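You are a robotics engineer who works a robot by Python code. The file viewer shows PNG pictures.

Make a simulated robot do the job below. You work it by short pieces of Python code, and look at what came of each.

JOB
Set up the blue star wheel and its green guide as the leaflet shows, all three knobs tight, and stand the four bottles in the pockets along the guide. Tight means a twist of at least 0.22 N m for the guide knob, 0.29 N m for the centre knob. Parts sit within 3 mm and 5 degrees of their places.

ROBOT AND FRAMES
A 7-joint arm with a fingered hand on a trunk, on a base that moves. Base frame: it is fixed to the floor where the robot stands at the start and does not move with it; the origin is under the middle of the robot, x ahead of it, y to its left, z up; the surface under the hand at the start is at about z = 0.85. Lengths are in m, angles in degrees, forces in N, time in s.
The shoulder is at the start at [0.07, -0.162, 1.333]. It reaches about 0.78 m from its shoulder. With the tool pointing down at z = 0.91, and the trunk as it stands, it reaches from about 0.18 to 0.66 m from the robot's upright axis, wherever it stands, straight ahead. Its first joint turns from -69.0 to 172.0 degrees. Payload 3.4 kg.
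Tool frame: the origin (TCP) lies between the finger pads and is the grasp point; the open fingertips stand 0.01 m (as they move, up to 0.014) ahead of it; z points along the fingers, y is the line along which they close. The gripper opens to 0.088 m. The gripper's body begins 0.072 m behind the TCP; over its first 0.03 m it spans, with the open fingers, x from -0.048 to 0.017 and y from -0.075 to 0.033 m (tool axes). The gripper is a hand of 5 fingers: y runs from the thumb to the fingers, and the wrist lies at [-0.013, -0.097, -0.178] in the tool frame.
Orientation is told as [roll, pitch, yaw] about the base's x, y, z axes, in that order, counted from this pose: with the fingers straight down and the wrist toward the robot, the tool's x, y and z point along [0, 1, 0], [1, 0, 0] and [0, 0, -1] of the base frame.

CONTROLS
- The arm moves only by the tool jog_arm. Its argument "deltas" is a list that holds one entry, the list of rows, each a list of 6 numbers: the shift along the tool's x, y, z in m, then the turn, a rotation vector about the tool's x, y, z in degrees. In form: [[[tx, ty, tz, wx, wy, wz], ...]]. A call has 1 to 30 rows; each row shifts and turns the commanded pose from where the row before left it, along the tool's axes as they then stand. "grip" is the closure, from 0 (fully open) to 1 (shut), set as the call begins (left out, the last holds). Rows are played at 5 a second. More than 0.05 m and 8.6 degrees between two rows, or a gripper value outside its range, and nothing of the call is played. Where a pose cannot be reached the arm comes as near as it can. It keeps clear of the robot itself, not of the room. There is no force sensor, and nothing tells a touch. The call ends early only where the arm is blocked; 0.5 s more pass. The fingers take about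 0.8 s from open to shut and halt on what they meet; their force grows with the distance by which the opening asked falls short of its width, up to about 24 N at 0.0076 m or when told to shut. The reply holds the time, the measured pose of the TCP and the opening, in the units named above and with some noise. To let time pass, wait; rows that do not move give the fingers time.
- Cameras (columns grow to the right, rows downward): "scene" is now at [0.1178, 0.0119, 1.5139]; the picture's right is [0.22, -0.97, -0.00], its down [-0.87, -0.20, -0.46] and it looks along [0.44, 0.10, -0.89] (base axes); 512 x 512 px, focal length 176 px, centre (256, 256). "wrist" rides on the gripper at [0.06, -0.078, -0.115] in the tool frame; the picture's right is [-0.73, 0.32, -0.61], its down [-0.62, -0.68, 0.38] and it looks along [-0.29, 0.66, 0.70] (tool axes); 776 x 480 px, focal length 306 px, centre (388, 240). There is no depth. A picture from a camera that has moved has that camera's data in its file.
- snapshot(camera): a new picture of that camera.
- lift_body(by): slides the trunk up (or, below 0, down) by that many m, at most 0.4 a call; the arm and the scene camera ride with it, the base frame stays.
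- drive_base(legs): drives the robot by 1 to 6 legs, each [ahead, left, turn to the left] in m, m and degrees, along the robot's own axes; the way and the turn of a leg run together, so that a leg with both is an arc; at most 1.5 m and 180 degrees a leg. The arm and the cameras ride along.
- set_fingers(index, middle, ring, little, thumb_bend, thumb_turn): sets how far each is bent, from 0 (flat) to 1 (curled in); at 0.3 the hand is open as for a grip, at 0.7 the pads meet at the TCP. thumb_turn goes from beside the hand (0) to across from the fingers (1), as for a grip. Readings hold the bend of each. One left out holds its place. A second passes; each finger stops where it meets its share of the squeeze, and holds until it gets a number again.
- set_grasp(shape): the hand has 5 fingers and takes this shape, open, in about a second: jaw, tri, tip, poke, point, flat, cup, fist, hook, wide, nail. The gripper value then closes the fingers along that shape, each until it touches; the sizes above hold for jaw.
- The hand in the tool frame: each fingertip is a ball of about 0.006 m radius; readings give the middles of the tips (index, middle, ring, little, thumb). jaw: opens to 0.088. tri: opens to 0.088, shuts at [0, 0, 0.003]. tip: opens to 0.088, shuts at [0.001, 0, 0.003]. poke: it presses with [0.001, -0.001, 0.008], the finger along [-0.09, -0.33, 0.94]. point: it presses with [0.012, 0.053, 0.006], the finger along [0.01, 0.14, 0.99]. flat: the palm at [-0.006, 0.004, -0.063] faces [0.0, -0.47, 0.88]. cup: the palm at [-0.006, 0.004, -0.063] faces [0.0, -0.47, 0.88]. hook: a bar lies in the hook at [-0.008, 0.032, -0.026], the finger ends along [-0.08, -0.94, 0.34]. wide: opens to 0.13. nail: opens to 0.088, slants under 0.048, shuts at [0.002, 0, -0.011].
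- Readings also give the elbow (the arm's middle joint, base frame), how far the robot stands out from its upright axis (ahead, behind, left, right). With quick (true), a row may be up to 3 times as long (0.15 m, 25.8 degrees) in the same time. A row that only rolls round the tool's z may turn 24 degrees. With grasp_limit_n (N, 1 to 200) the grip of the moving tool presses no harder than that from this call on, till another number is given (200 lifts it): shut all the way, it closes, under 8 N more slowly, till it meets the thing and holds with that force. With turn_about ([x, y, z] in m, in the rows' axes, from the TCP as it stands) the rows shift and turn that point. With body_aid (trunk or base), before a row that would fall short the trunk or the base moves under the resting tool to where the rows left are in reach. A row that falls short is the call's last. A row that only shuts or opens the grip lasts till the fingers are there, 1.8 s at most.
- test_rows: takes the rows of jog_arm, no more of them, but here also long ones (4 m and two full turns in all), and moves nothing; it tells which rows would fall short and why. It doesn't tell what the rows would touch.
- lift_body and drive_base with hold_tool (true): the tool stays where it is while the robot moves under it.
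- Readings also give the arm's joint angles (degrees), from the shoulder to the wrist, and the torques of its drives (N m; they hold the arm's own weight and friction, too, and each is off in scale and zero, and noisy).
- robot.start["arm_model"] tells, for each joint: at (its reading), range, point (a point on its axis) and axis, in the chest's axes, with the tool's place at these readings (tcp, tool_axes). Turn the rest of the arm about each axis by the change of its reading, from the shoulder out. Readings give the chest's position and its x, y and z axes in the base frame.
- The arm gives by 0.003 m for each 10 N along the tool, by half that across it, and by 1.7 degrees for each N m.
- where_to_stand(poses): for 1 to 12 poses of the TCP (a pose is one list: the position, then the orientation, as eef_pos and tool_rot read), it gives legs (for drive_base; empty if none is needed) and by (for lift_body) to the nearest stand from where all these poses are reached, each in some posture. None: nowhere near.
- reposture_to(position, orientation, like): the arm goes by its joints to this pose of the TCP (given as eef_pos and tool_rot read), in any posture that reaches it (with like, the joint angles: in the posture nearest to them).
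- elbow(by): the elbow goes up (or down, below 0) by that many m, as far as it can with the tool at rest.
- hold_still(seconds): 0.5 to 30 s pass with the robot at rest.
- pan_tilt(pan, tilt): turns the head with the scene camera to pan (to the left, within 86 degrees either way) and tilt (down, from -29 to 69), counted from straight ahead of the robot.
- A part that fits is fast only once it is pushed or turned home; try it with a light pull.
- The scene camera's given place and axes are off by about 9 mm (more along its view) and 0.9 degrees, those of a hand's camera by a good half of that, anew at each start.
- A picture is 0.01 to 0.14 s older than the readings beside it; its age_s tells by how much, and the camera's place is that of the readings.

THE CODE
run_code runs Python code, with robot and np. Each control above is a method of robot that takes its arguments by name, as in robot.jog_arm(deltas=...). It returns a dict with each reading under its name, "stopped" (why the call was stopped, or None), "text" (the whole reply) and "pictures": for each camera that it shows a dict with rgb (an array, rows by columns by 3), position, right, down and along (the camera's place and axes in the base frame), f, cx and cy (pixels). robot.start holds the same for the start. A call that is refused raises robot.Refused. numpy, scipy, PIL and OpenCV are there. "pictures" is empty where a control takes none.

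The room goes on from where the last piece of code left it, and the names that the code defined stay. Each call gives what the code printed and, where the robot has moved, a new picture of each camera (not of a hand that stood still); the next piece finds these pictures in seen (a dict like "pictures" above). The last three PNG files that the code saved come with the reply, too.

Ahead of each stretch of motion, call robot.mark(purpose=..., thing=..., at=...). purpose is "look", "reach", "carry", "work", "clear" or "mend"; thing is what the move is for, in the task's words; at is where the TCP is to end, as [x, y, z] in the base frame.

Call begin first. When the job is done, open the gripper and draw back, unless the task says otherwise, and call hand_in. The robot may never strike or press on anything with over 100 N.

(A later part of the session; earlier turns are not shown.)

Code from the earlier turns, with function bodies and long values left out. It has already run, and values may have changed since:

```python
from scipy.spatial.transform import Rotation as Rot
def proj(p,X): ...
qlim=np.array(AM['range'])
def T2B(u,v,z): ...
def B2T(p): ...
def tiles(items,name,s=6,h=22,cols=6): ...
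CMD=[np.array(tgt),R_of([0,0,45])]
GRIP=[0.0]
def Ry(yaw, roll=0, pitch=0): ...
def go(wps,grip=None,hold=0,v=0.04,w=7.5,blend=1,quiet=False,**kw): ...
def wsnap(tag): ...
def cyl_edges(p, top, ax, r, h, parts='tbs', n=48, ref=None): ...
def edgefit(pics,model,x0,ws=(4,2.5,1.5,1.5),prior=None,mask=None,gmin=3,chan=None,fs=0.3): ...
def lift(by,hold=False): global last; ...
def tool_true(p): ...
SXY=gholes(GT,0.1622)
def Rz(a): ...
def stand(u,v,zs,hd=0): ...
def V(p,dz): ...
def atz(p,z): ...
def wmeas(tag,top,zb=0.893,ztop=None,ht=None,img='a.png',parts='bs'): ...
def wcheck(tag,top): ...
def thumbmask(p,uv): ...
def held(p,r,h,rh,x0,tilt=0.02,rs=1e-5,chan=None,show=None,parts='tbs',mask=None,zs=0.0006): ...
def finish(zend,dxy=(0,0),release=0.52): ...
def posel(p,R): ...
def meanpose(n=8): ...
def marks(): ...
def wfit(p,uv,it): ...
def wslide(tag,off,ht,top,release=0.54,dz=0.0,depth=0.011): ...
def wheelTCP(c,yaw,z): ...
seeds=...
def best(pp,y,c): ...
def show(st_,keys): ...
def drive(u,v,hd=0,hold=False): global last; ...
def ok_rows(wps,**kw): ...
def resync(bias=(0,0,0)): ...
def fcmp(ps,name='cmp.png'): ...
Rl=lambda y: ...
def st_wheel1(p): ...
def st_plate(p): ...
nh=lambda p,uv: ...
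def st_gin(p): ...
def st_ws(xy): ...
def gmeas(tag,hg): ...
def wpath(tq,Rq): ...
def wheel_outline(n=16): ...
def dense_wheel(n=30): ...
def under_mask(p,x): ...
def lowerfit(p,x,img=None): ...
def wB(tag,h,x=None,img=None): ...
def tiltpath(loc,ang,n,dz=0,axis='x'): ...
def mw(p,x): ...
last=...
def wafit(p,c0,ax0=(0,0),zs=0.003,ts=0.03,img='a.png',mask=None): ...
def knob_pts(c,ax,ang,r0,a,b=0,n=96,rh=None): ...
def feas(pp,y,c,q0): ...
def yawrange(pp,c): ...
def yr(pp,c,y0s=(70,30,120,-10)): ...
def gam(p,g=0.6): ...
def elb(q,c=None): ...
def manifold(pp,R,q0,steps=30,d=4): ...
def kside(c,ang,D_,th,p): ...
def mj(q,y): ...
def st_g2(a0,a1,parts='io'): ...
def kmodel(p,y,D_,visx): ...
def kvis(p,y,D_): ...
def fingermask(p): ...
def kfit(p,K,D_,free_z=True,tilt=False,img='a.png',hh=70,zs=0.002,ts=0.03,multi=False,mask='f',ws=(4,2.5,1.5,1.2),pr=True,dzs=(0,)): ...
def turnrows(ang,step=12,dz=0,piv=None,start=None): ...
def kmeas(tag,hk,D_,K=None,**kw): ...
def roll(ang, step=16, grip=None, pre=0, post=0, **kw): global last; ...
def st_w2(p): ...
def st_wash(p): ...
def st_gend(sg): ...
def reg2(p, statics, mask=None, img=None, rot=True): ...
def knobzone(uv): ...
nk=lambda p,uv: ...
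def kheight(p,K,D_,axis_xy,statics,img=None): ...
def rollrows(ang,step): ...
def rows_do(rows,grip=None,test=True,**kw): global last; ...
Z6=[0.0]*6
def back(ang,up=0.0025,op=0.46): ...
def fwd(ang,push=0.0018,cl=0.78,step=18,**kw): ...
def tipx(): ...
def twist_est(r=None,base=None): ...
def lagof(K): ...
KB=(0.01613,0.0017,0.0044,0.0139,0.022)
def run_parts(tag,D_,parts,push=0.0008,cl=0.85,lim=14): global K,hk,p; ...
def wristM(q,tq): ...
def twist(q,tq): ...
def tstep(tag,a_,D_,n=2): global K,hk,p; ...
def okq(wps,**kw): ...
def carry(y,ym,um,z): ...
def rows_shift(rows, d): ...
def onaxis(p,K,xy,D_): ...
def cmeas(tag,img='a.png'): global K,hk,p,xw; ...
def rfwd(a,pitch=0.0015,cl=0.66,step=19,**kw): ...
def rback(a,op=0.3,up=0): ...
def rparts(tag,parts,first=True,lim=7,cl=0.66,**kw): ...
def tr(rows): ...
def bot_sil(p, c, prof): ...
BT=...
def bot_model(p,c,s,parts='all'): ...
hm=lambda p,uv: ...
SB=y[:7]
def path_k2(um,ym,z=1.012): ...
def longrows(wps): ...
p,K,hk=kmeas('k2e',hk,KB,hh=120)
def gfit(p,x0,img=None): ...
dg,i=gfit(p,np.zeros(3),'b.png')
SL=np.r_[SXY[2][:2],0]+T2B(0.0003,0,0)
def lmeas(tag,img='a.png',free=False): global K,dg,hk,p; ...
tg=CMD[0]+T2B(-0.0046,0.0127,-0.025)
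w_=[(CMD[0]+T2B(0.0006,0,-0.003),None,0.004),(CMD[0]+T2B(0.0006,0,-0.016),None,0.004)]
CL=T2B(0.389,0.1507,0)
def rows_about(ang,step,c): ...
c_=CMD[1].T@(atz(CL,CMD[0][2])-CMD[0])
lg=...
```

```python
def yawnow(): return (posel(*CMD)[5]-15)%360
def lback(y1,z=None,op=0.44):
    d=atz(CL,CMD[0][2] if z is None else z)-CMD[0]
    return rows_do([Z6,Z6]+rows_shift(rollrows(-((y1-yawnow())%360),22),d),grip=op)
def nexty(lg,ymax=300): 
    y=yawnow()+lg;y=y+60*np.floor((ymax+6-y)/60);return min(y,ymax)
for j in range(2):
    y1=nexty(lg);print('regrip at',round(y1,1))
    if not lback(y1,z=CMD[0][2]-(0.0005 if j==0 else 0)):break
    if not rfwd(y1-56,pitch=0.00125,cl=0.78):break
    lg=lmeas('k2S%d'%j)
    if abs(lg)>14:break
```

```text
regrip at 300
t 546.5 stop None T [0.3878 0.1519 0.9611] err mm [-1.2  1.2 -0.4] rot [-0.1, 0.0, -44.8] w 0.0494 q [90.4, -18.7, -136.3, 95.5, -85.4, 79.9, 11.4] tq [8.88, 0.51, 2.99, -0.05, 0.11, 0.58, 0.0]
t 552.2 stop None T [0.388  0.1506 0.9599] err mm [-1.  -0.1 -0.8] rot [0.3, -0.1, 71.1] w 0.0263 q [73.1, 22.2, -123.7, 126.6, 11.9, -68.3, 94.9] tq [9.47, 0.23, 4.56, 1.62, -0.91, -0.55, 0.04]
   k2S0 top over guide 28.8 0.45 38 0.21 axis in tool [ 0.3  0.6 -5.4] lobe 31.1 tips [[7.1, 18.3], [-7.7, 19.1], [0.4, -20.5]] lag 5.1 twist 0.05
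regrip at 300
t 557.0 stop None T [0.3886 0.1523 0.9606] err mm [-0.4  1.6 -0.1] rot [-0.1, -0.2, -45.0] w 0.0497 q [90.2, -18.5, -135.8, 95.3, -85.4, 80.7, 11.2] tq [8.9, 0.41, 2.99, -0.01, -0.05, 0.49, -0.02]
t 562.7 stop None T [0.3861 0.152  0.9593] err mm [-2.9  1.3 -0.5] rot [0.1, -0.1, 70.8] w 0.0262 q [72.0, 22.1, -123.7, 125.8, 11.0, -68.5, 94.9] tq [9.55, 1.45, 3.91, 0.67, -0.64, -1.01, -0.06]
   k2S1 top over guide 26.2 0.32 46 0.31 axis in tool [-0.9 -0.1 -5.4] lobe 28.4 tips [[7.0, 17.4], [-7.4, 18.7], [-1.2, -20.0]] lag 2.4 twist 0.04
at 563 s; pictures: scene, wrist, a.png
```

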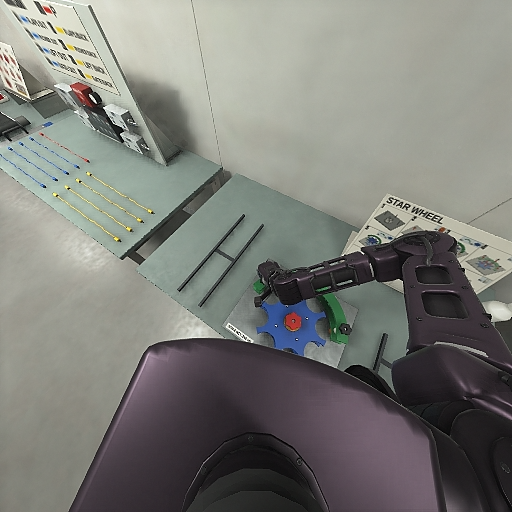

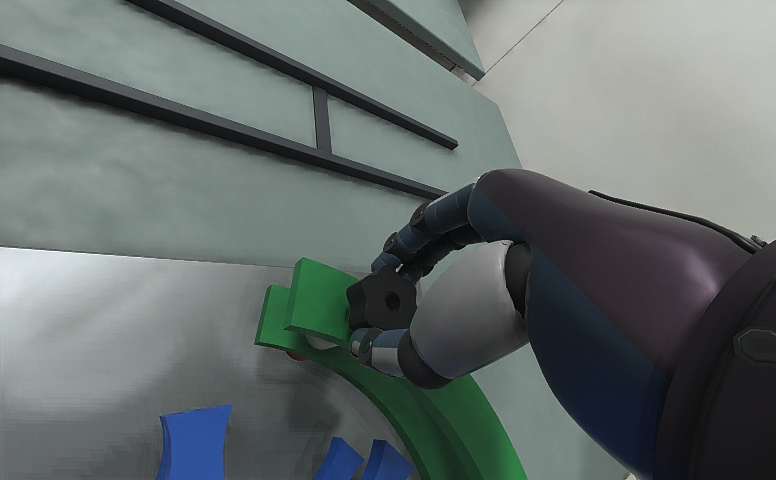

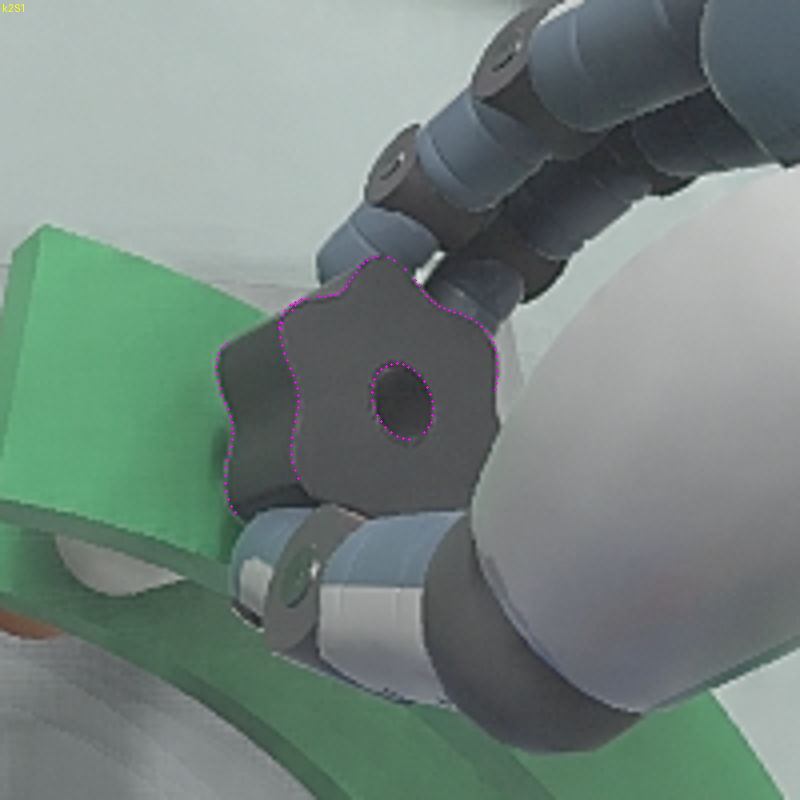

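```python
for j in range(2,4):
    y1=nexty(lg);print('regrip at',round(y1,1))
    if not lback(y1):break
    lmeas('k2O%d'%j,img=None)
    if not rfwd(y1-58,pitch=0.00125,cl=0.78):break
    lg=lmeas('k2S%d'%j)
    if abs(lg)>14:break
```

```text
regrip at 298.4
t 567.5 stop None T [0.3894 0.1504 0.9582] err mm [ 0.4 -0.3 -1.6] rot [-0.4, 0.0, -46.1] w 0.0489 q [88.5, -18.2, -136.2, 93.7, -85.9, 80.6, 11.3] tq [9.71, -0.49, 3.46, 0.4, 0.13, 0.61, 0.05]
   k2O2 top over guide 26.8 0.38 82 0.11 axis in tool [-0.9  0.1 -7.1] lobe 29.4 tips [[6.4, 31.0], [-7.2, 31.5], [-0.7, -32.1]] lag 1.0 twist 0.01
t 572.8 stop None T [0.3873 0.1516 0.9578] err mm [-1.7  0.9 -1.2] rot [-0.3, 0.0, 73.3] w 0.0253 q [73.3, 21.6, -125.6, 125.1, 10.2, -66.0, 94.7] tq [8.66, 0.95, 3.89, 2.49, -0.4, -0.3, 0.03]
   k2S2 top over guide 25.3 0.38 51 0.3 axis in tool [-0.4 -0.1 -5.9] lobe 30.6 tips [[6.8, 18.0], [-7.2, 19.2], [0.2, -20.0]] lag 2.6 twist 0.04
regrip at 300
t 577.4 stop None T [0.3887 0.1525 0.9576] err mm [-0.3  1.8 -1.4] rot [-0.1, 0.0, -44.7] w 0.049 q [88.7, -18.7, -136.8, 94.1, -86.4, 80.0, 10.9] tq [8.8, -0.02, 3.13, -0.03, 0.11, 0.54, 0.07]
   k2O3 top over guide 26.4 0.46 79 0.1 axis in tool [-0.9  0.9 -7.4] lobe 31.0 tips [[7.1, 30.5], [-7.0, 30.4], [0.3, -32.3]] lag 1.0 twist 0.04
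t 582.6 stop None T [0.3887 0.1513 0.9556] err mm [-0.3  0.6 -2.5] rot [-0.1, 0.0, 73.3] w 0.0246 q [73.1, 21.6, -125.8, 124.8, 10.1, -65.6, 94.7] tq [8.84, 0.96, 3.78, 1.32, -0.47, -0.39, 0.0]
   k2S3 top over guide 25.3 0.5 42 0.26 axis in tool [-0.4  0.3 -6.7] lobe 30.6 tips [[6.8, 18.1], [-6.3, 18.5], [-0.4, -20.5]] lag 2.6 twist 0.02
at 583 s; pictures: scene, wrist, a.png
```

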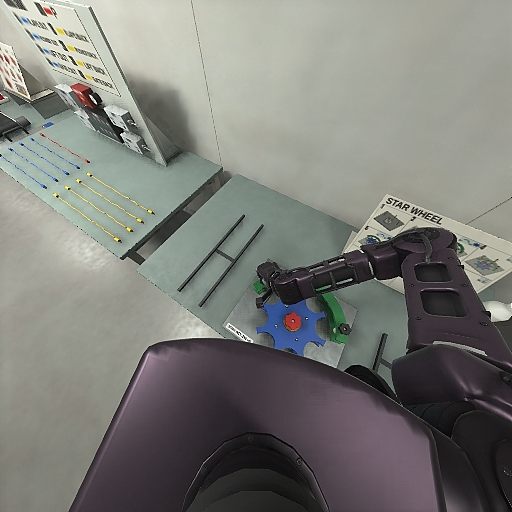

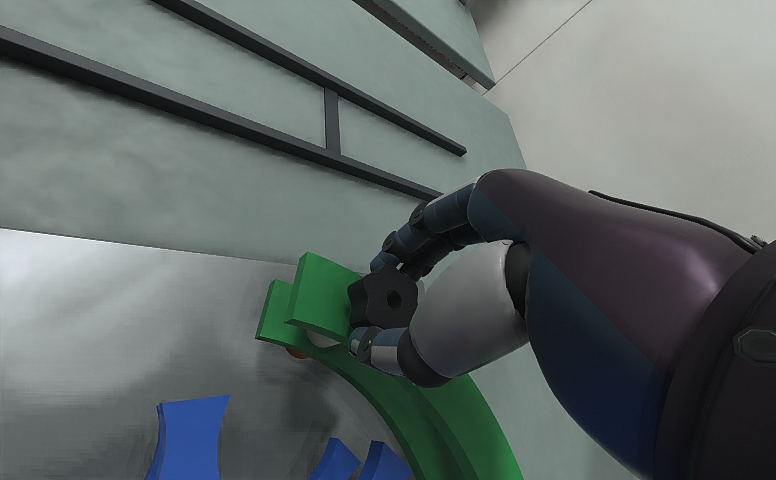

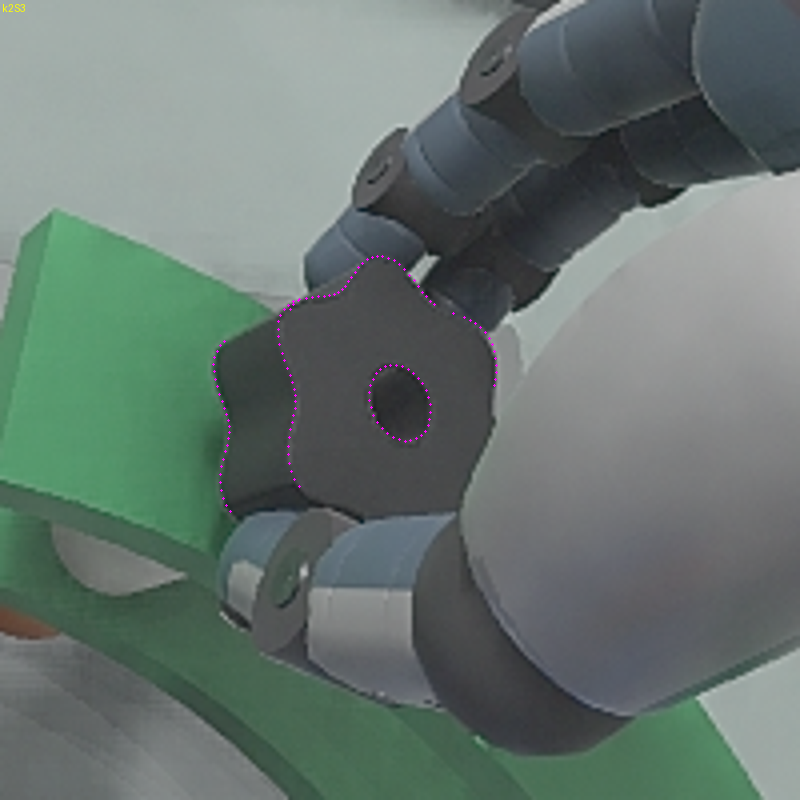

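```python
if lback(nexty(lg),z=CMD[0][2]+0.002):
    lmeas('k2O4',img=None)
    z4=onaxis(p,K,SL+dg,KB)[0]-dg[2]-0.9372
    if z4>0.0250 and rfwd(242,pitch=0.00125,cl=0.78): lg=lmeas('k2S4')
```

```text
t 587.1 stop None T [0.3895 0.152  0.9585] err mm [ 0.5  1.3 -1.6] rot [-0.1, 0.1, -44.6] w 0.0497 q [88.4, -18.4, -136.6, 94.1, -86.9, 80.3, 10.9] tq [9.76, -0.13, 3.4, 0.41, 0.11, 0.58, 0.04]
   k2O4 top over guide 25.5 0.4 81 0.1 axis in tool [-1.1  0.4 -4.8] lobe 30.1 tips [[7.6, 29.5], [-6.6, 30.6], [-0.3, -32.1]] lag 0.1 twist 0.0
t 592.4 stop None T [0.3881 0.1525 0.9571] err mm [-0.9  1.8 -2.2] rot [0.2, 0.0, 72.9] w 0.027 q [73.2, 21.7, -125.4, 125.1, 10.4, -66.0, 94.9] tq [9.25, 0.88, 4.34, 1.65, -0.72, -0.42, 0.05]
   k2S4 top over guide 24.8 0.49 40 0.23 axis in tool [-0.8  0.5 -4.8] lobe 31.5 tips [[6.6, 18.0], [-7.5, 19.3], [-0.5, -19.7]] lag 3.5 twist 0.05
at 592 s; pictures: scene, wrist, a.png
```

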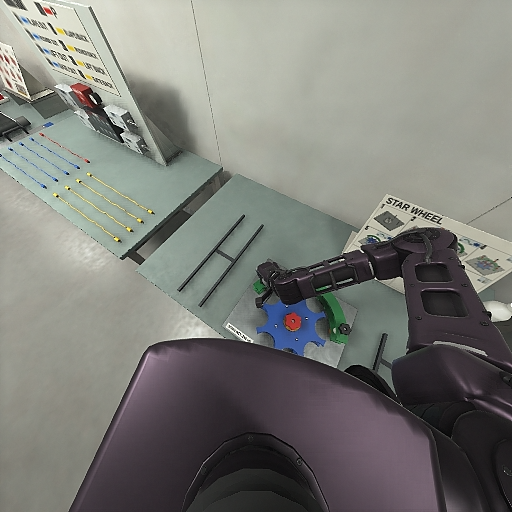

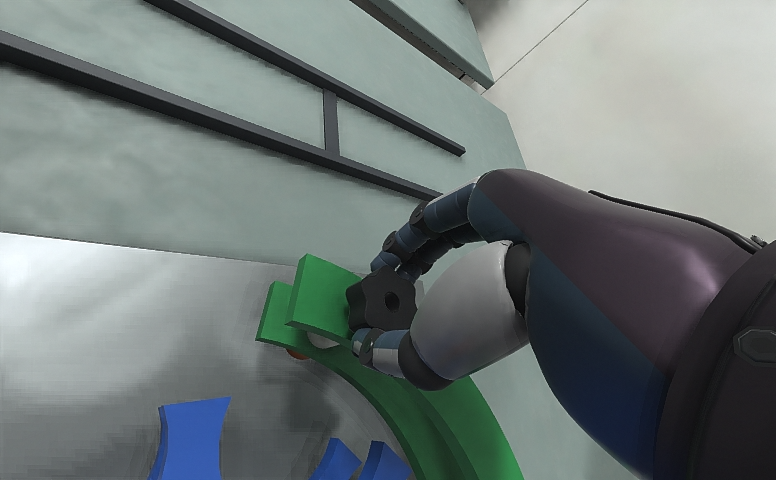

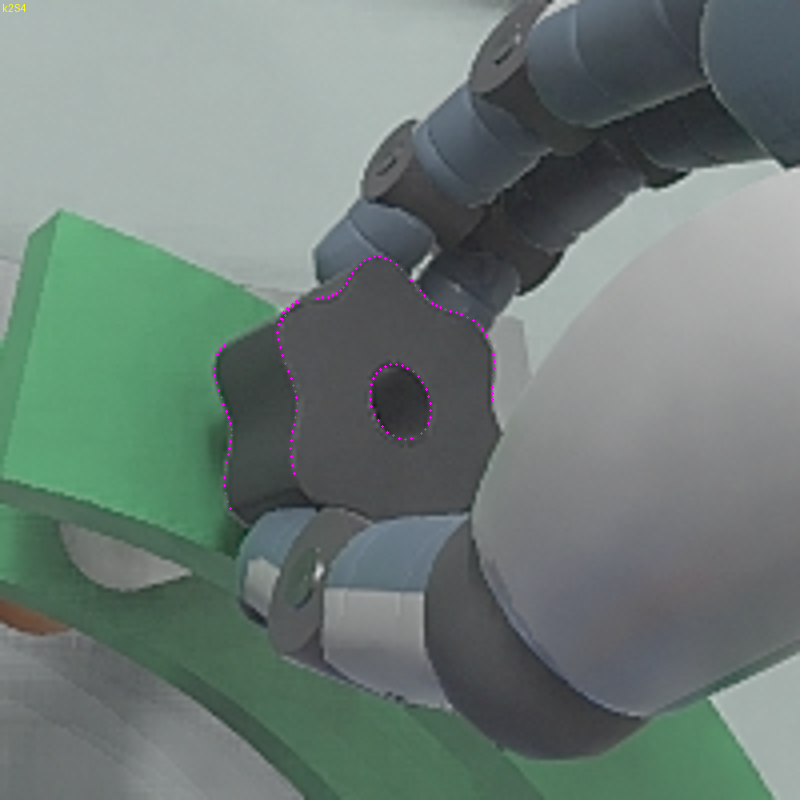

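```python
def tw(): return twist(last['joint angles'],last['joint torques'])[0]
if lback(nexty(lg),z=CMD[0][2]):
    lmeas('k2O5',img=None)
    if rfwd(70,pitch=0.00125,cl=0.85,step=16,grasp_limit_n=200):
        lg=lmeas('k2T0')
        for j in range(3):
            if lg>9 or tw()>0.2 or abs(last['fingertips'][4][0])>0.003:break
            if not rows_do(rollrows(32,16)):break
            lg=lmeas('k2T%d'%(j+1))
```

```text
t 596.9 stop None T [0.3888 0.152  0.9564] err mm [-0.2  1.3 -2.9] rot [-0.2, 0.1, -45.0] w 0.0484 q [88.5, -18.4, -136.5, 94.0, -86.6, 80.3, 11.0] tq [8.74, 0.34, 3.08, -0.03, 0.12, 0.5, 0.06]
   k2O5 top over guide 24.6 0.34 78 0.15 axis in tool [-1.   0.7 -5.9] lobe 32.5 tips [[8.3, 30.0], [-7.9, 30.5], [0.5, -32.1]] lag 2.5 twist 0.03
t 599.8 stop None T [0.3901 0.1508 0.9569] err mm [ 1.1  0.1 -2.1] rot [0.2, 0.0, -114.6] w 0.0223 q [79.8, -3.4, -122.9, 79.0, -64.5, 80.8, 45.2] tq [9.63, -2.18, 6.11, 0.55, 0.93, -0.9, -0.11]
   k2T0 top over guide 24.0 0.42 224 0.2 axis in tool [-2.6 -0.5 -5.7] lobe 28.4 tips [[7.1, 17.9], [-6.4, 19.8], [-2.0, -19.3]] lag 8.4 twist 0.09
t 601.0 stop None T [0.3892 0.1516 0.9554] err mm [ 0.2  0.9 -3.6] rot [0.4, -0.3, -146.4] w 0.0218 q [78.6, 5.6, -119.8, 82.1, -58.5, 69.1, 65.3] tq [11.73, -0.54, 5.24, 0.89, 0.7, -0.3, 0.13]
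   k2T1 top over guide 24.3 0.37 195 0.29 axis in tool [-0.7  0.4 -5.9] lobe 11.2 tips [[10.1, 16.8], [-8.7, 18.1], [-4.0, -18.3]] lag 23.2 twist 0.2
at 601 s; pictures: scene, wrist, a.png
```

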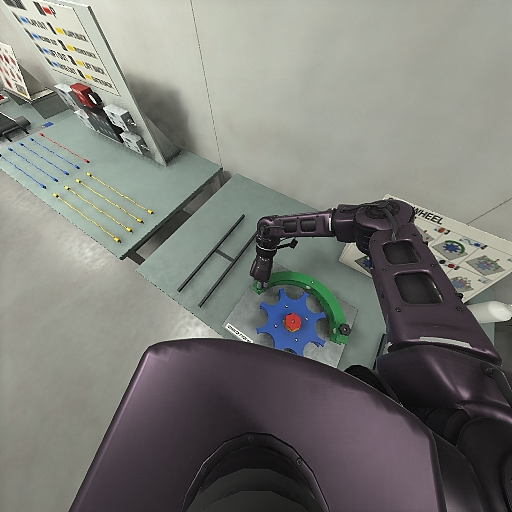

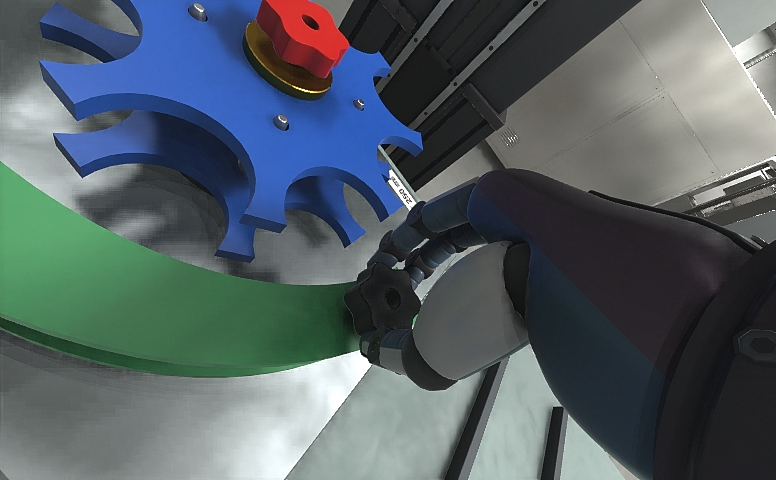

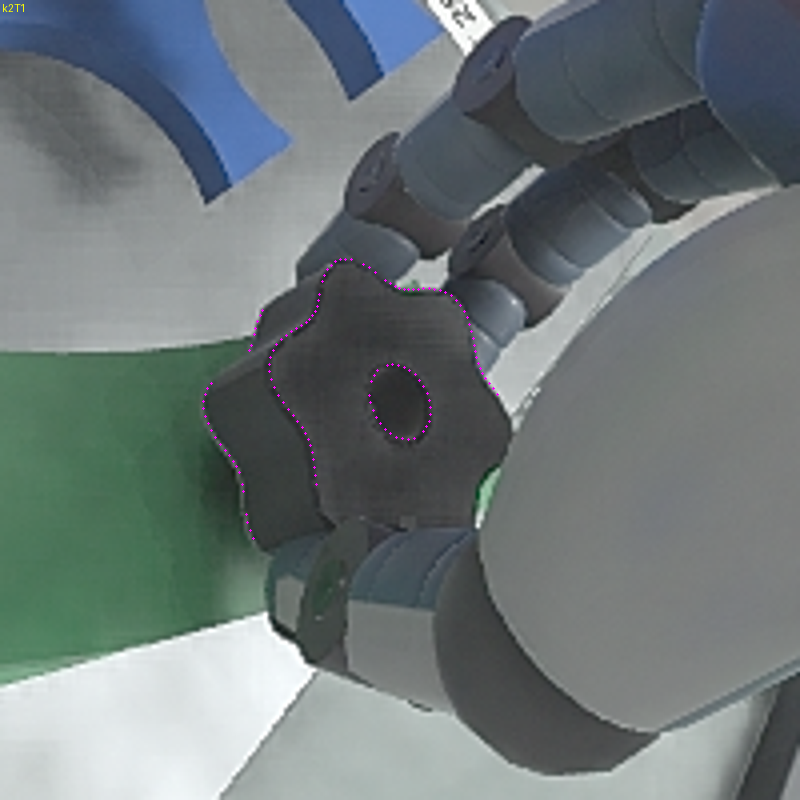

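```python
for j in range(3):
    if not rows_do([[0,0,0,0,0,6]]*2):break
    lg=lmeas('k2U%d'%j);print(last['tool_rot'],posel(*CMD)[5])
    if tw()>0.46 or lg>32 or lg<10:break
```

```text
t 601.9 stop None T [0.3892 0.152  0.9555] err mm [ 0.2  1.3 -3.5] rot [0.3, -0.1, -158.5] w 0.0212 q [78.6, 9.3, -119.4, 85.2, -57.8, 62.5, 73.6] tq [11.47, -0.79, 6.13, 0.37, 0.75, -0.55, 0.26]
   k2U0 top over guide 22.9 0.38 177 0.43 axis in tool [-0.3  0.7 -5.3] lobe 2.8 tips [[10.1, 16.8], [-7.1, 17.4], [-4.0, -18.3]] lag 26.8 twist 0.38
[0.3, -0.1, -158.5] -158.99999999999983
t 602.8 stop None T [0.3879 0.1521 0.9555] err mm [-1.1  1.4 -3.5] rot [0.3, 0.0, -170.1] w 0.0216 q [78.8, 12.8, -119.5, 88.6, -57.6, 55.3, 82.2] tq [12.15, 0.09, 5.7, 0.74, 0.72, -0.72, 0.34]
   k2U1 top over guide 23.4 0.42 137 0.34 axis in tool [ 0.4  0.5 -5.2] lobe 51.2 tips [[8.0, 18.5], [-7.1, 17.4], [-4.0, -18.3]] lag 27.2 twist 0.48
[0.3, 0.0, -170.1] -170.9999999999998
at 603 s; pictures: scene, wrist, a.png
```

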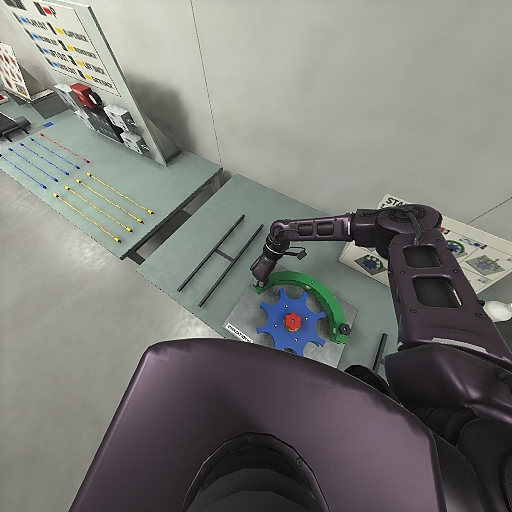

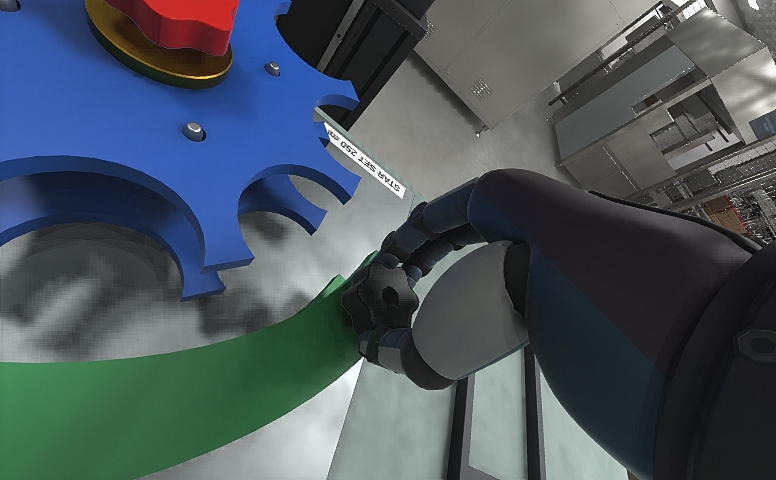

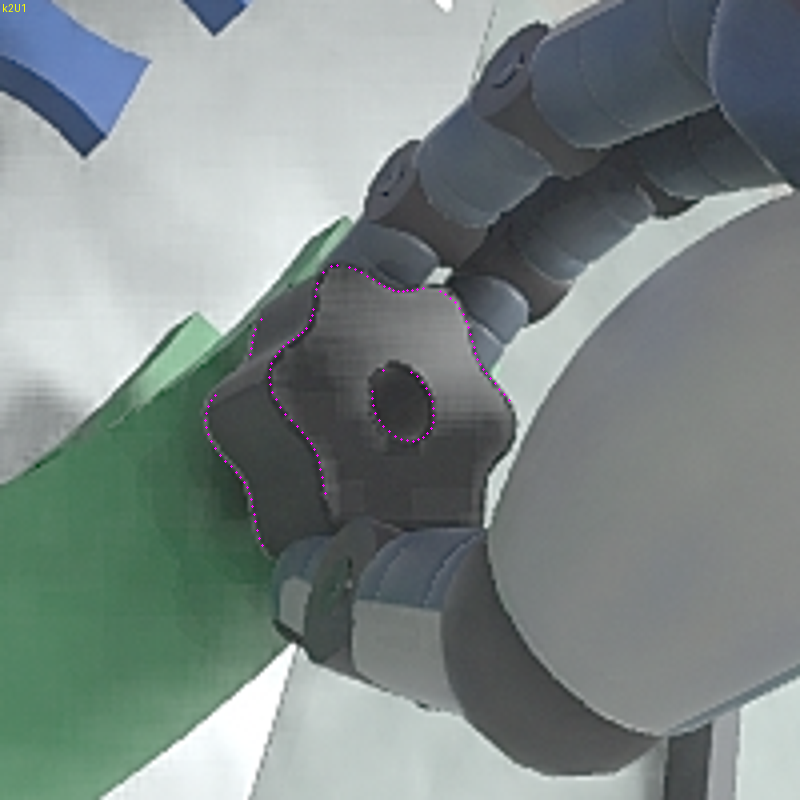

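```python
if rows_do([[0,0,0,0,0,3.5]]*2): lg=lmeas('k2V');print(last['tool_rot'],posel(*CMD)[5])
HW=T2B(0.3225,0.003,0)
PK=[HW+T2B(0.1096*np.cos(np.radians(a+1.35)),0.1096*np.sin(np.radians(a+1.35)),0.8611) for a in(67.5,22.5,-22.5,-67.5)]
print([B2T(a).round(3) for a in PK])
seeds2=seeds+[np.array([20.,85,-110,105,-25,25,15]),np.array([20.,30,-55,120,-138,70,160]),np.array([0.,30,-40,90,0,0,0])]
def marg(pp,y,c):
    o=-1
    for s_ in seeds2[:2]+seeds2[4:]:
        ok,q=feas(pp,y,c,s_)
        if ok:o=max(o,min((q-qlim[:,0]).min(),(qlim[:,1]-q).min()))
    return int(o)
ys_=list(range(-60,241,30));print('yaw',ys_)
for dz in(0,0.1):
    c=stand(0.088,-0.003,1.346+dz,20);print('trunk',dz)
    for nm,X,zs in[('b3',BT[2],(0.973,1.10)),('b4',BT[3],(0.973,1.10)),('b2',BT[1],(0.973,1.10))]+[('P%d'%k,PK[k],(0.985,1.10)) for k in range(3)]:
        print(nm,[min(marg(atz(X,z),y,c) for z in zs) for y in ys_])
```

```text
t 603.5 stop None T [0.3878 0.1518 0.9555] err mm [-1.2  1.1 -3.5] rot [0.0, 0.0, -177.0] w 0.0215 q [79.2, 15.0, -120.1, 91.5, -58.3, 50.1, 87.8] tq [11.71, 0.45, 5.24, 1.07, 0.79, -0.35, 0.47]
   k2V top over guide 23.5 0.33 121 0.54 axis in tool [ 0.2  1.  -4.9] lobe 46.7 tips [[8.0, 18.5], [-7.1, 17.4], [-5.2, -17.7]] lag 29.7 twist 0.55
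[0.0, 0.0, -177.0] -177.9999999999998
[array([0.362, 0.105, 0.861]), array([0.423, 0.047, 0.861]), array([ 0.425, -0.037,  0.861]), array([ 0.367, -0.097,  0.861])]
yaw [-60, -30, 0, 30, 60, 90, 120, 150, 180, 210, 240]
trunk 0
b3 [-1, -1, -1, 7, 4, 14, 14, 9, -1, -1, -1]
b4 [3, 11, 10, 5, -1, -1, -1, 11, 26, 20, 19]
b2 [26, 27, 27, 32, 13, -1, -1, -1, -1, 2, 2]
P0 [2, -1, -1, -1, -1, -1, 8, 20, 21, 6, 2]
P1 [2, -1, -1, -1, -1, 3, 14, 25, 16, 2, 2]
P2 [-1, -1, -1, -1, -1, -1, 11, 12, 2, 2, 2]
trunk 0.1
b3 [-1, -1, 6, 11, 23, 25, 23, 18, 10, 2, -1]
b4 [8, 10, 8, -1, -1, -1, -1, 2, 32, 37, 30]
b2 [28, 32, 41, 38, -1, -1, -1, -1, -1, -1, 10]
P0 [2, -1, -1, -1, 2, 8, 18, 28, 21, 10, 2]
P1 [2, -1, -1, -1, 5, 13, 23, 28, 15, 5, 2]
P2 [-1, -1, -1, -1, 2, 11, 20, 23, 10, 2, 2]
at 604 s; pictures: scene, wrist, a.png
```

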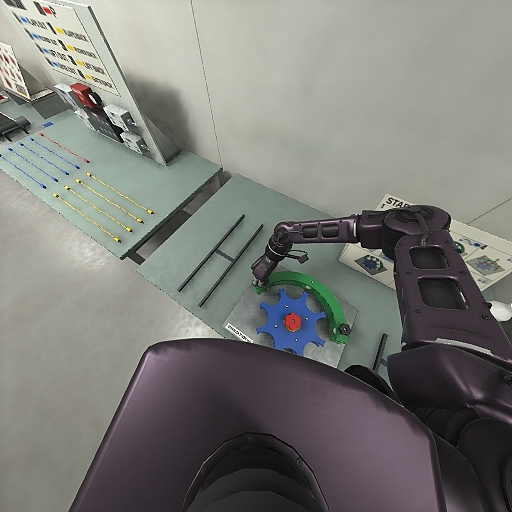

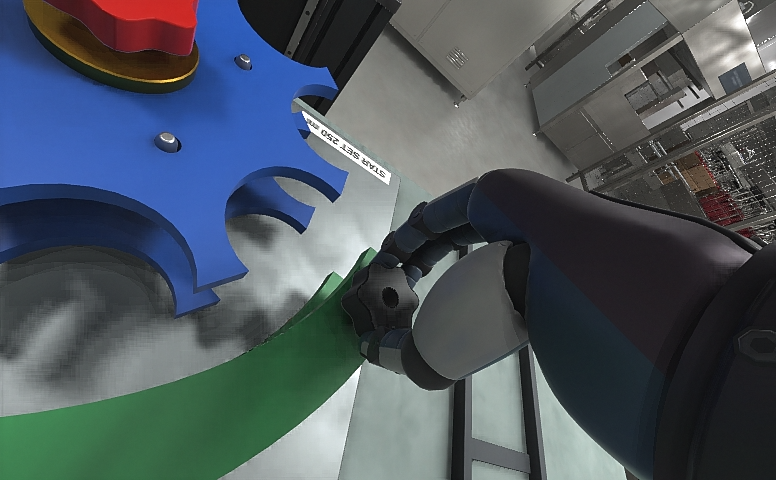

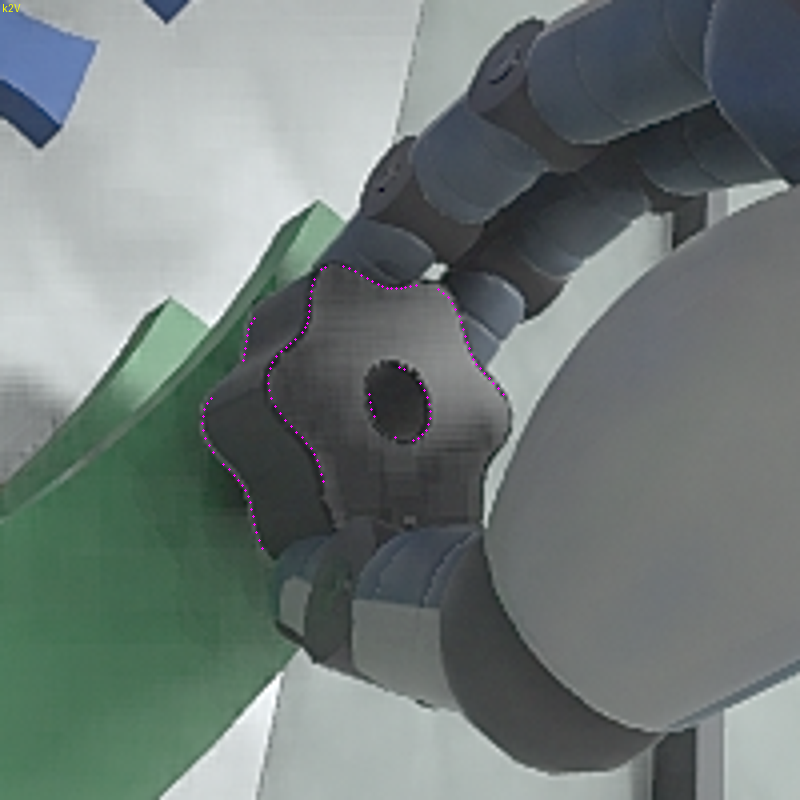

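```python
robot.mark(purpose='clear',thing='second black guide knob',at=[float(a) for a in V(CMD[0],0.11)])
rows_do([Z6,Z6,[0,0,-0.004,0,0,0],[0,0,-0.008,0,0,0]],grip=0.4,grasp_limit_n=20);GRIP[0]=0.4
lg=lmeas('k2done')
print(last['trunk travel left (down, up)'])
lift(min(0.098,last['trunk travel left (down, up)'][1]-0.004))
ptop=wsnap('top1')
def over(P,z): return atz(P,z)
hb=atz(BT[2],1.03)
for um in(0.36,0.40):
    w_=[(T2B(um,-0.08,1.06),Ry(145)),(T2B(0.30,-0.27,1.05),Ry(125)),(hb,Ry(118))]
    print(okq(w_+[(atz(BT[2],0.973),None),(atz(BT[2],1.10),None),(T2B(0.33,-0.22,1.11),Ry(130)),(T2B(0.42,-0.02,1.10),Ry(145)),(atz(PK[0],1.085),Ry(150)),(atz(PK[0],0.985),None)]))
```

```text
t 605.6 stop None T [0.3893 0.1524 0.9685] err mm [ 0.3  1.7 -2.5] rot [-0.1, 0.1, -177.8] w 0.0544 q [80.9, 15.8, -119.8, 93.6, -58.0, 49.8, 89.7] tq [10.66, 0.11, 4.53, 1.02, 0.42, 0.16, 0.02]
   k2done top over guide 34.8 0.45 141 0.21 axis in tool [ 0.6  0.5 -4.9] lobe 10.5 tips [[6.9, 32.1], [-7.7, 31.9], [-0.4, -33.3]] lag -6.5 twist -0.04
[-0.838, 0.102]
t 607.3 stop None T [0.3898 0.1513 1.0661] err mm [ 0.8  0.6 -2.9] rot [-0.1, 0.1, -177.8] w 0.0544 q [81.0, 15.6, -120.2, 93.4, -57.5, 49.6, 89.3] tq [11.03, 0.4, 4.59, 1.36, 0.39, 0.12, 0.05]
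[-0.936, 0.004] [0.0873, 0.0265, 1.4471] [0.482, 0.261, 0.261, 0.292]
(True, 'every row is in reach\nfingertips at the last pose, as now bent (base frame): [[0.29, 0.198, 0.978], [0.293, 0.')
(True, 'every row is in reach\nfingertips at the last pose, as now bent (base frame): [[0.29, 0.198, 0.978], [0.293, 0.')
at 607 s; pictures: scene, wrist, a.png
```

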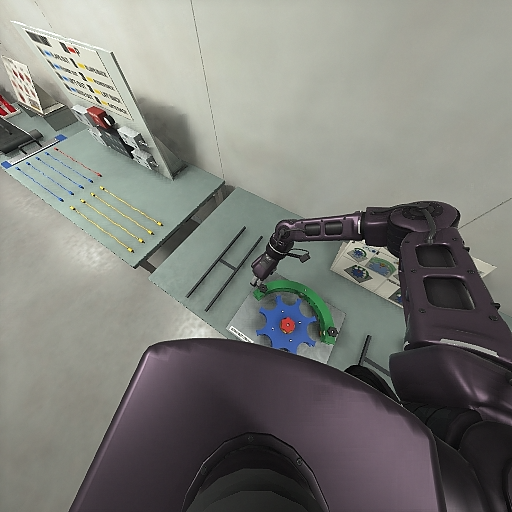

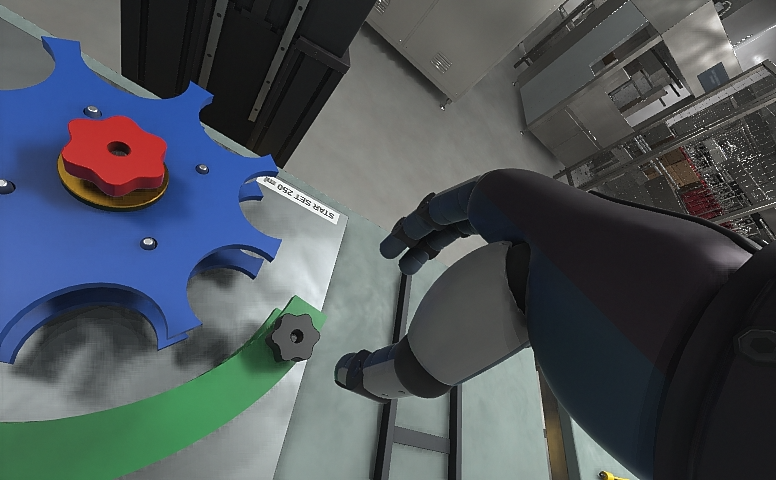

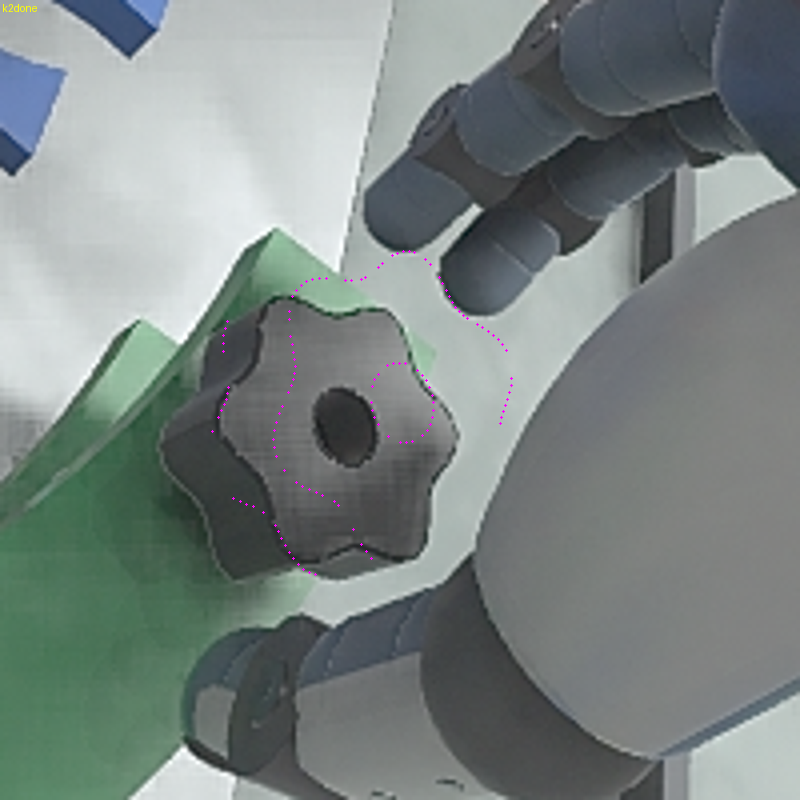

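```python
Kd=kfit(p,np.r_[atz(SL+dg,0.961+dg[2]),np.radians(46.7)],KB,img=None);print(onaxis(p,Kd,SL+dg,KB)[0]-dg[2]-0.9372)
robot.mark(purpose='reach',thing='first bottle',at=[float(a) for a in atz(BT[2],0.973)])
w_=[(T2B(0.36,-0.08,1.06),Ry(145)),(T2B(0.29,-0.28,1.045),Ry(125)),(atz(BT[2],1.022),Ry(120))]
if ok_rows(w_): go(w_,grip=0.42)
def bfit(p,c,tilt=False,free_z=False,img='a.png',ws=(8,5,3,2,1.5),ax0=(0,0),hh=150,mask=None,zs=0.002):
    # c: middle of the cap's top
    def pose(y): 
        a=np.r_[y[3:5],1];a/=np.linalg.norm(a);return y[:3],a
    def model(p,y):
        top,a=pose(y);rb,z1,z2,rn,z3,rc,z4=SB
        L=[cyl_edges(p,top,a,rc,z4-z3,'tbs',n=48),cyl_edges(p,top-a*(z4-z1+0.003),a,rb,z1-0.011,'s',n=60),cyl_edges(p,top-a*(z4-0.05),a,rb,0.047,'b',n=40)]
        return np.vstack([l[0] for l in L]),np.vstack([l[1] for l in L])
    fr=np.array([1,1,free_z,tilt,tilt],bool);x0=np.r_[c,ax0];sg=np.array([0.01,0.01,zs,0.05,0.05])[fr]
    def full(y): z=x0.copy();z[fr]=y;return z
    y,i=edgefit(p,lambda p,y:model(p,full(y)),x0[fr],ws=ws,gmin=1.2,mask=mask or fingermask(p),prior=lambda y:(y-x0[fr])/sg);y=full(y)
    top,a=pose(y);t,R=tool_true(p)
    print(p['tag'],'cap',B2T(top).round(4),'base',B2T(top-a*SB[6]).round(4),'tilt',np.degrees(B2T(a)[:2]).round(1),'in tool',(R.T@(top-t)*1e3).round(1),i['n'],i['med'],(i['sd']*1e3).round(2))
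    if img: tiles([(gam(p),proj(p,(top-a*0.04)[None])[0],[proj(p,model(p,y)[0])[i['dat'][0][2]]],p['tag'])],img,h=hh,s=3)
    return top,a
p=wsnap('b3a');top,a=bfit(p,V(BT[2],SB[6]),free_z=True,hh=130)
```

```text
k2done knob [0.3888 0.1521 0.9613] lobe 49.7 tilt [0. 0.] in tool [0.4 1.7 7.5] 109 175 0.23 [0.1  0.08 0.16]
0.023753257628432944
t 611.4 stop None T [ 0.2437 -0.3249  1.02  ] err mm [ 1.4  1.2 -2. ] rot [0.0, 0.1, 135.0] w 0.0525 q [66.3, 104.7, -144.8, 107.7, -44.8, 33.6, 29.0] tq [-2.2, 3.91, 1.05, 1.19, 0.05, 0.43, 0.05]
b3a cap [ 0.2417 -0.3261  0.9804] base [ 0.2417 -0.3261  0.8489] tilt [0. 0.] in tool [ 2.8 -0.3 39.7] 153 0.1 [0.03 0.08 0.15]
at 611 s; pictures: scene, wrist, a.png
```

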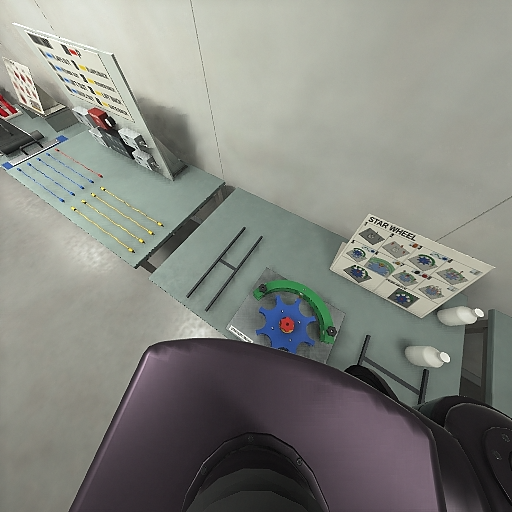

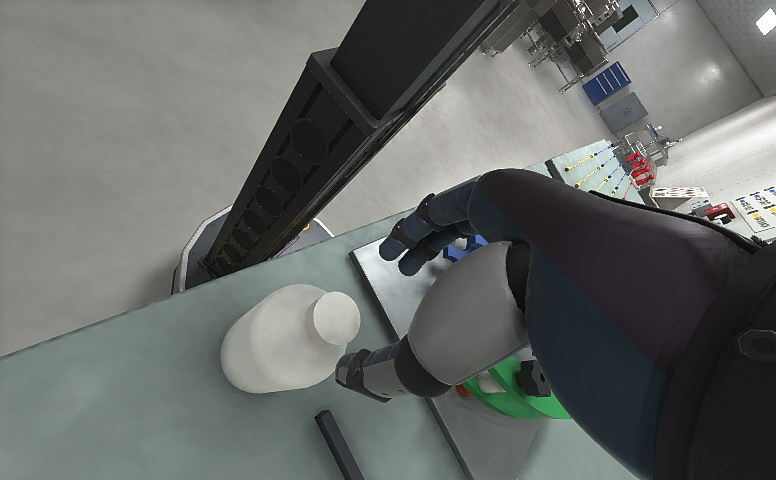

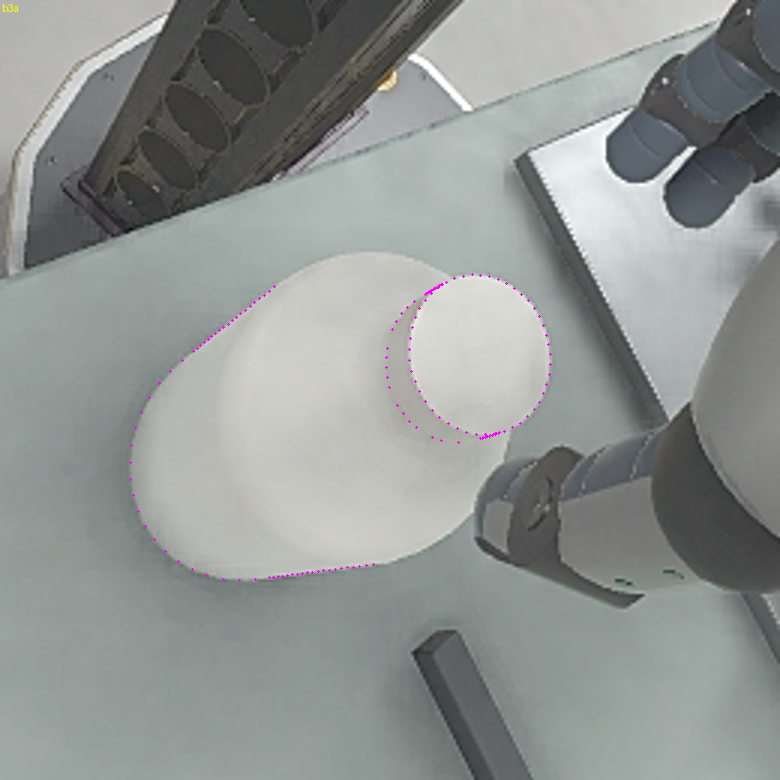

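```python
def bdescend(top,p,tag):
    t,R=tool_true(p);err=t-CMD[0];Rg=CMD[1].copy();tgt=top-Rg@np.array([0.0004,0.0,-0.0078])-err;print(B2T(tgt).round(4))
    w_=[(V(tgt,0.02),Rg,0.02),(tgt,Rg,0.012)]
    if not ok_rows(w_):return None
    go(w_);p=wsnap(tag);return p,bfit(p,top,free_z=True,hh=130,ws=(5,3,2,1.5))
p,(top,a)=bdescend(top,p,'b3b');print(last['fingertips'])
```

```text
[ 0.2405 -0.3276  0.9745]
t 612.8 stop None T [ 0.2427 -0.3262  0.9716] err mm [ 2.3  1.3 -2.9] rot [0.0, 0.1, 135.0] w 0.0525 q [52.8, 86.6, -147.5, 97.9, -1.0, 26.5, -7.5] tq [-0.11, 6.41, -0.24, 1.1, -0.15, 0.44, 0.06]
b3b cap [ 0.2418 -0.3259  0.9818] base [ 0.2418 -0.3259  0.8503] tilt [0. 0.] in tool [  0.8   0.4 -10. ] 121 0.18 [0.03 0.08 0.11]
[[0.0069, 0.0311, 0.0041], [-0.0068, 0.0308, 0.0035], [-0.0208, -0.0064, -0.0455], [-0.0311, -0.0074, -0.0522], [-0.0006, -0.0316, 0.0029]]
at 613 s; pictures: scene, wrist, a.png
```

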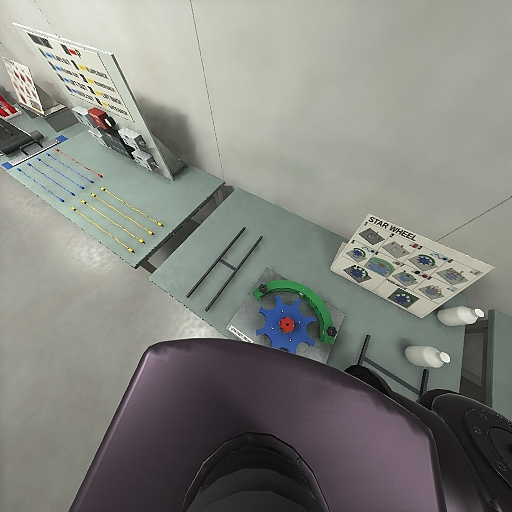

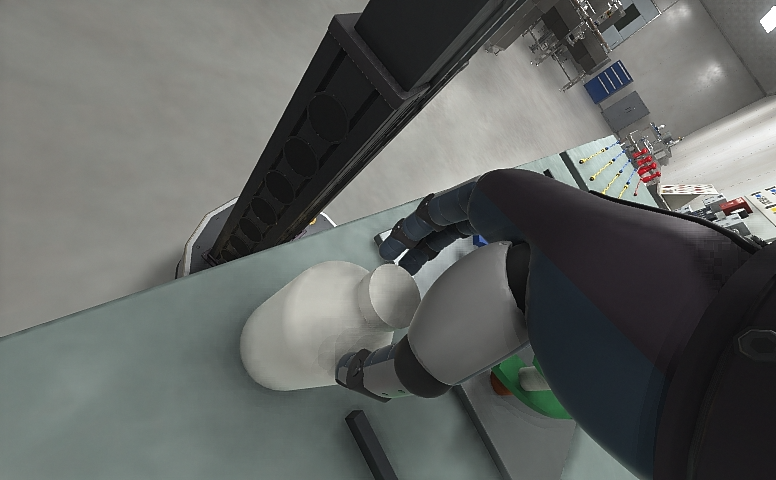

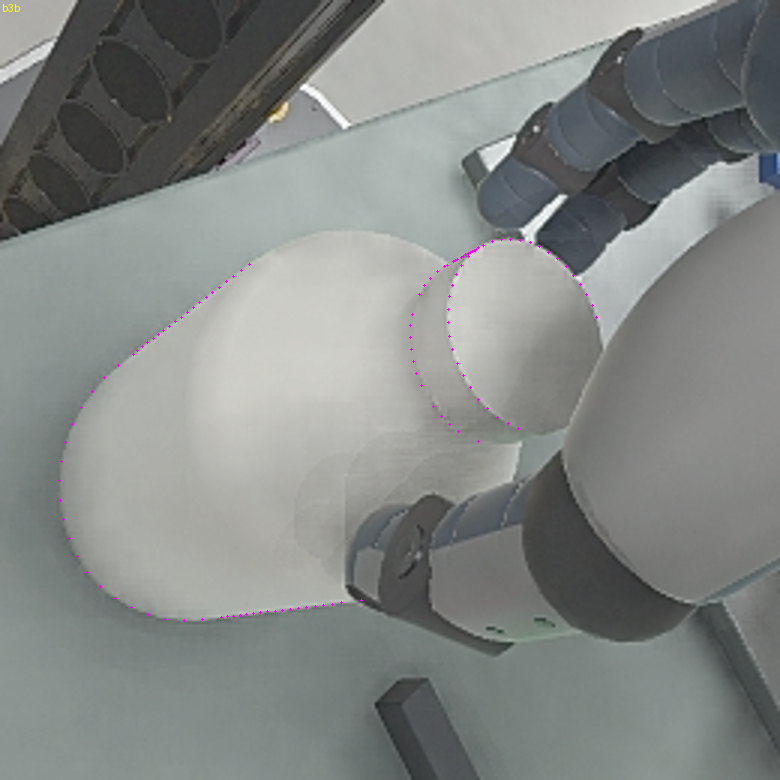

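```python
def bheld(tag,hb_,img='a.png',hh=130,ws=(6,4,2.5,1.5)):
    p=wsnap(tag);t,R=tool_true(p);top,a=bfit(p,t+R@hb_[0],tilt=True,free_z=True,ax0=(R@hb_[1])[:2],img=img,hh=hh,ws=ws)
    return p,top,a,(R.T@(top-t),R.T@a)
rows_do([[0,0,-0.001,0,0,0],Z6,Z6],grip=0.80,grasp_limit_n=20);GRIP[0]=0.8
print(last['fingertips'])
p,top,a,HB=bheld('b3c',(np.array([0.0005,0,-0.009]),np.array([0,0,-1.])),img=None)
robot.mark(purpose='carry',thing='first bottle',at=[float(x) for x in atz(PK[0],0.985)])
if np.degrees(np.hypot(*a[:2]))<2.5:
    w_=[(V(CMD[0],0.02),None,0.01)]
    if ok_rows(w_): go(w_)
    p,top,a,HB=bheld('b3d',HB);print(last['fingertips'])
```

```text
t 613.9 stop None T [ 0.2416 -0.3266  0.9728] err mm [ 1.2  1.  -2.7] rot [0.0, 0.1, 135.0] w 0.0217 q [53.3, 87.0, -147.6, 98.2, -2.2, 26.5, -6.5] tq [-0.6, 5.97, -0.19, 0.61, -0.04, 0.53, 0.02]
[[0.0088, 0.017, 0.0037], [-0.0069, 0.0159, 0.003], [-0.0202, -0.0056, -0.0467], [-0.0297, -0.0061, -0.0532], [0.0005, -0.0178, 0.0024]]
b3c cap [ 0.2409 -0.3271  0.9824] base [ 0.2417 -0.3275  0.8509] tilt [-0.4  0.2] in tool [ 1.4  0.2 -9.1] 116 0.11 [0.06 0.16 0.19 0.75 1.24]
t 615.3 stop None T [ 0.2415 -0.3254  0.994 ] err mm [ 1.1  2.2 -1.5] rot [0.0, 0.1, 135.0] w 0.0205 q [54.2, 92.7, -143.9, 101.9, -16.9, 26.9, 5.6] tq [-1.12, 6.59, -0.18, 1.28, 0.0, 0.56, -0.02]
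b3d cap [ 0.2402 -0.3209  0.9977] base [ 0.2417 -0.324   0.8662] tilt [-0.6  1.4] in tool [-0.6  5.  -4.6] 100 0.48 [0.12 0.32 0.35 1.62 3.05]
[[0.0076, 0.0165, 0.0028], [-0.0074, 0.0151, 0.0031], [-0.0207, -0.0044, -0.0533], [-0.03, -0.0047, -0.0584], [0.0, -0.0187, 0.0028]]
at 615 s; pictures: scene, wrist, a.png
```

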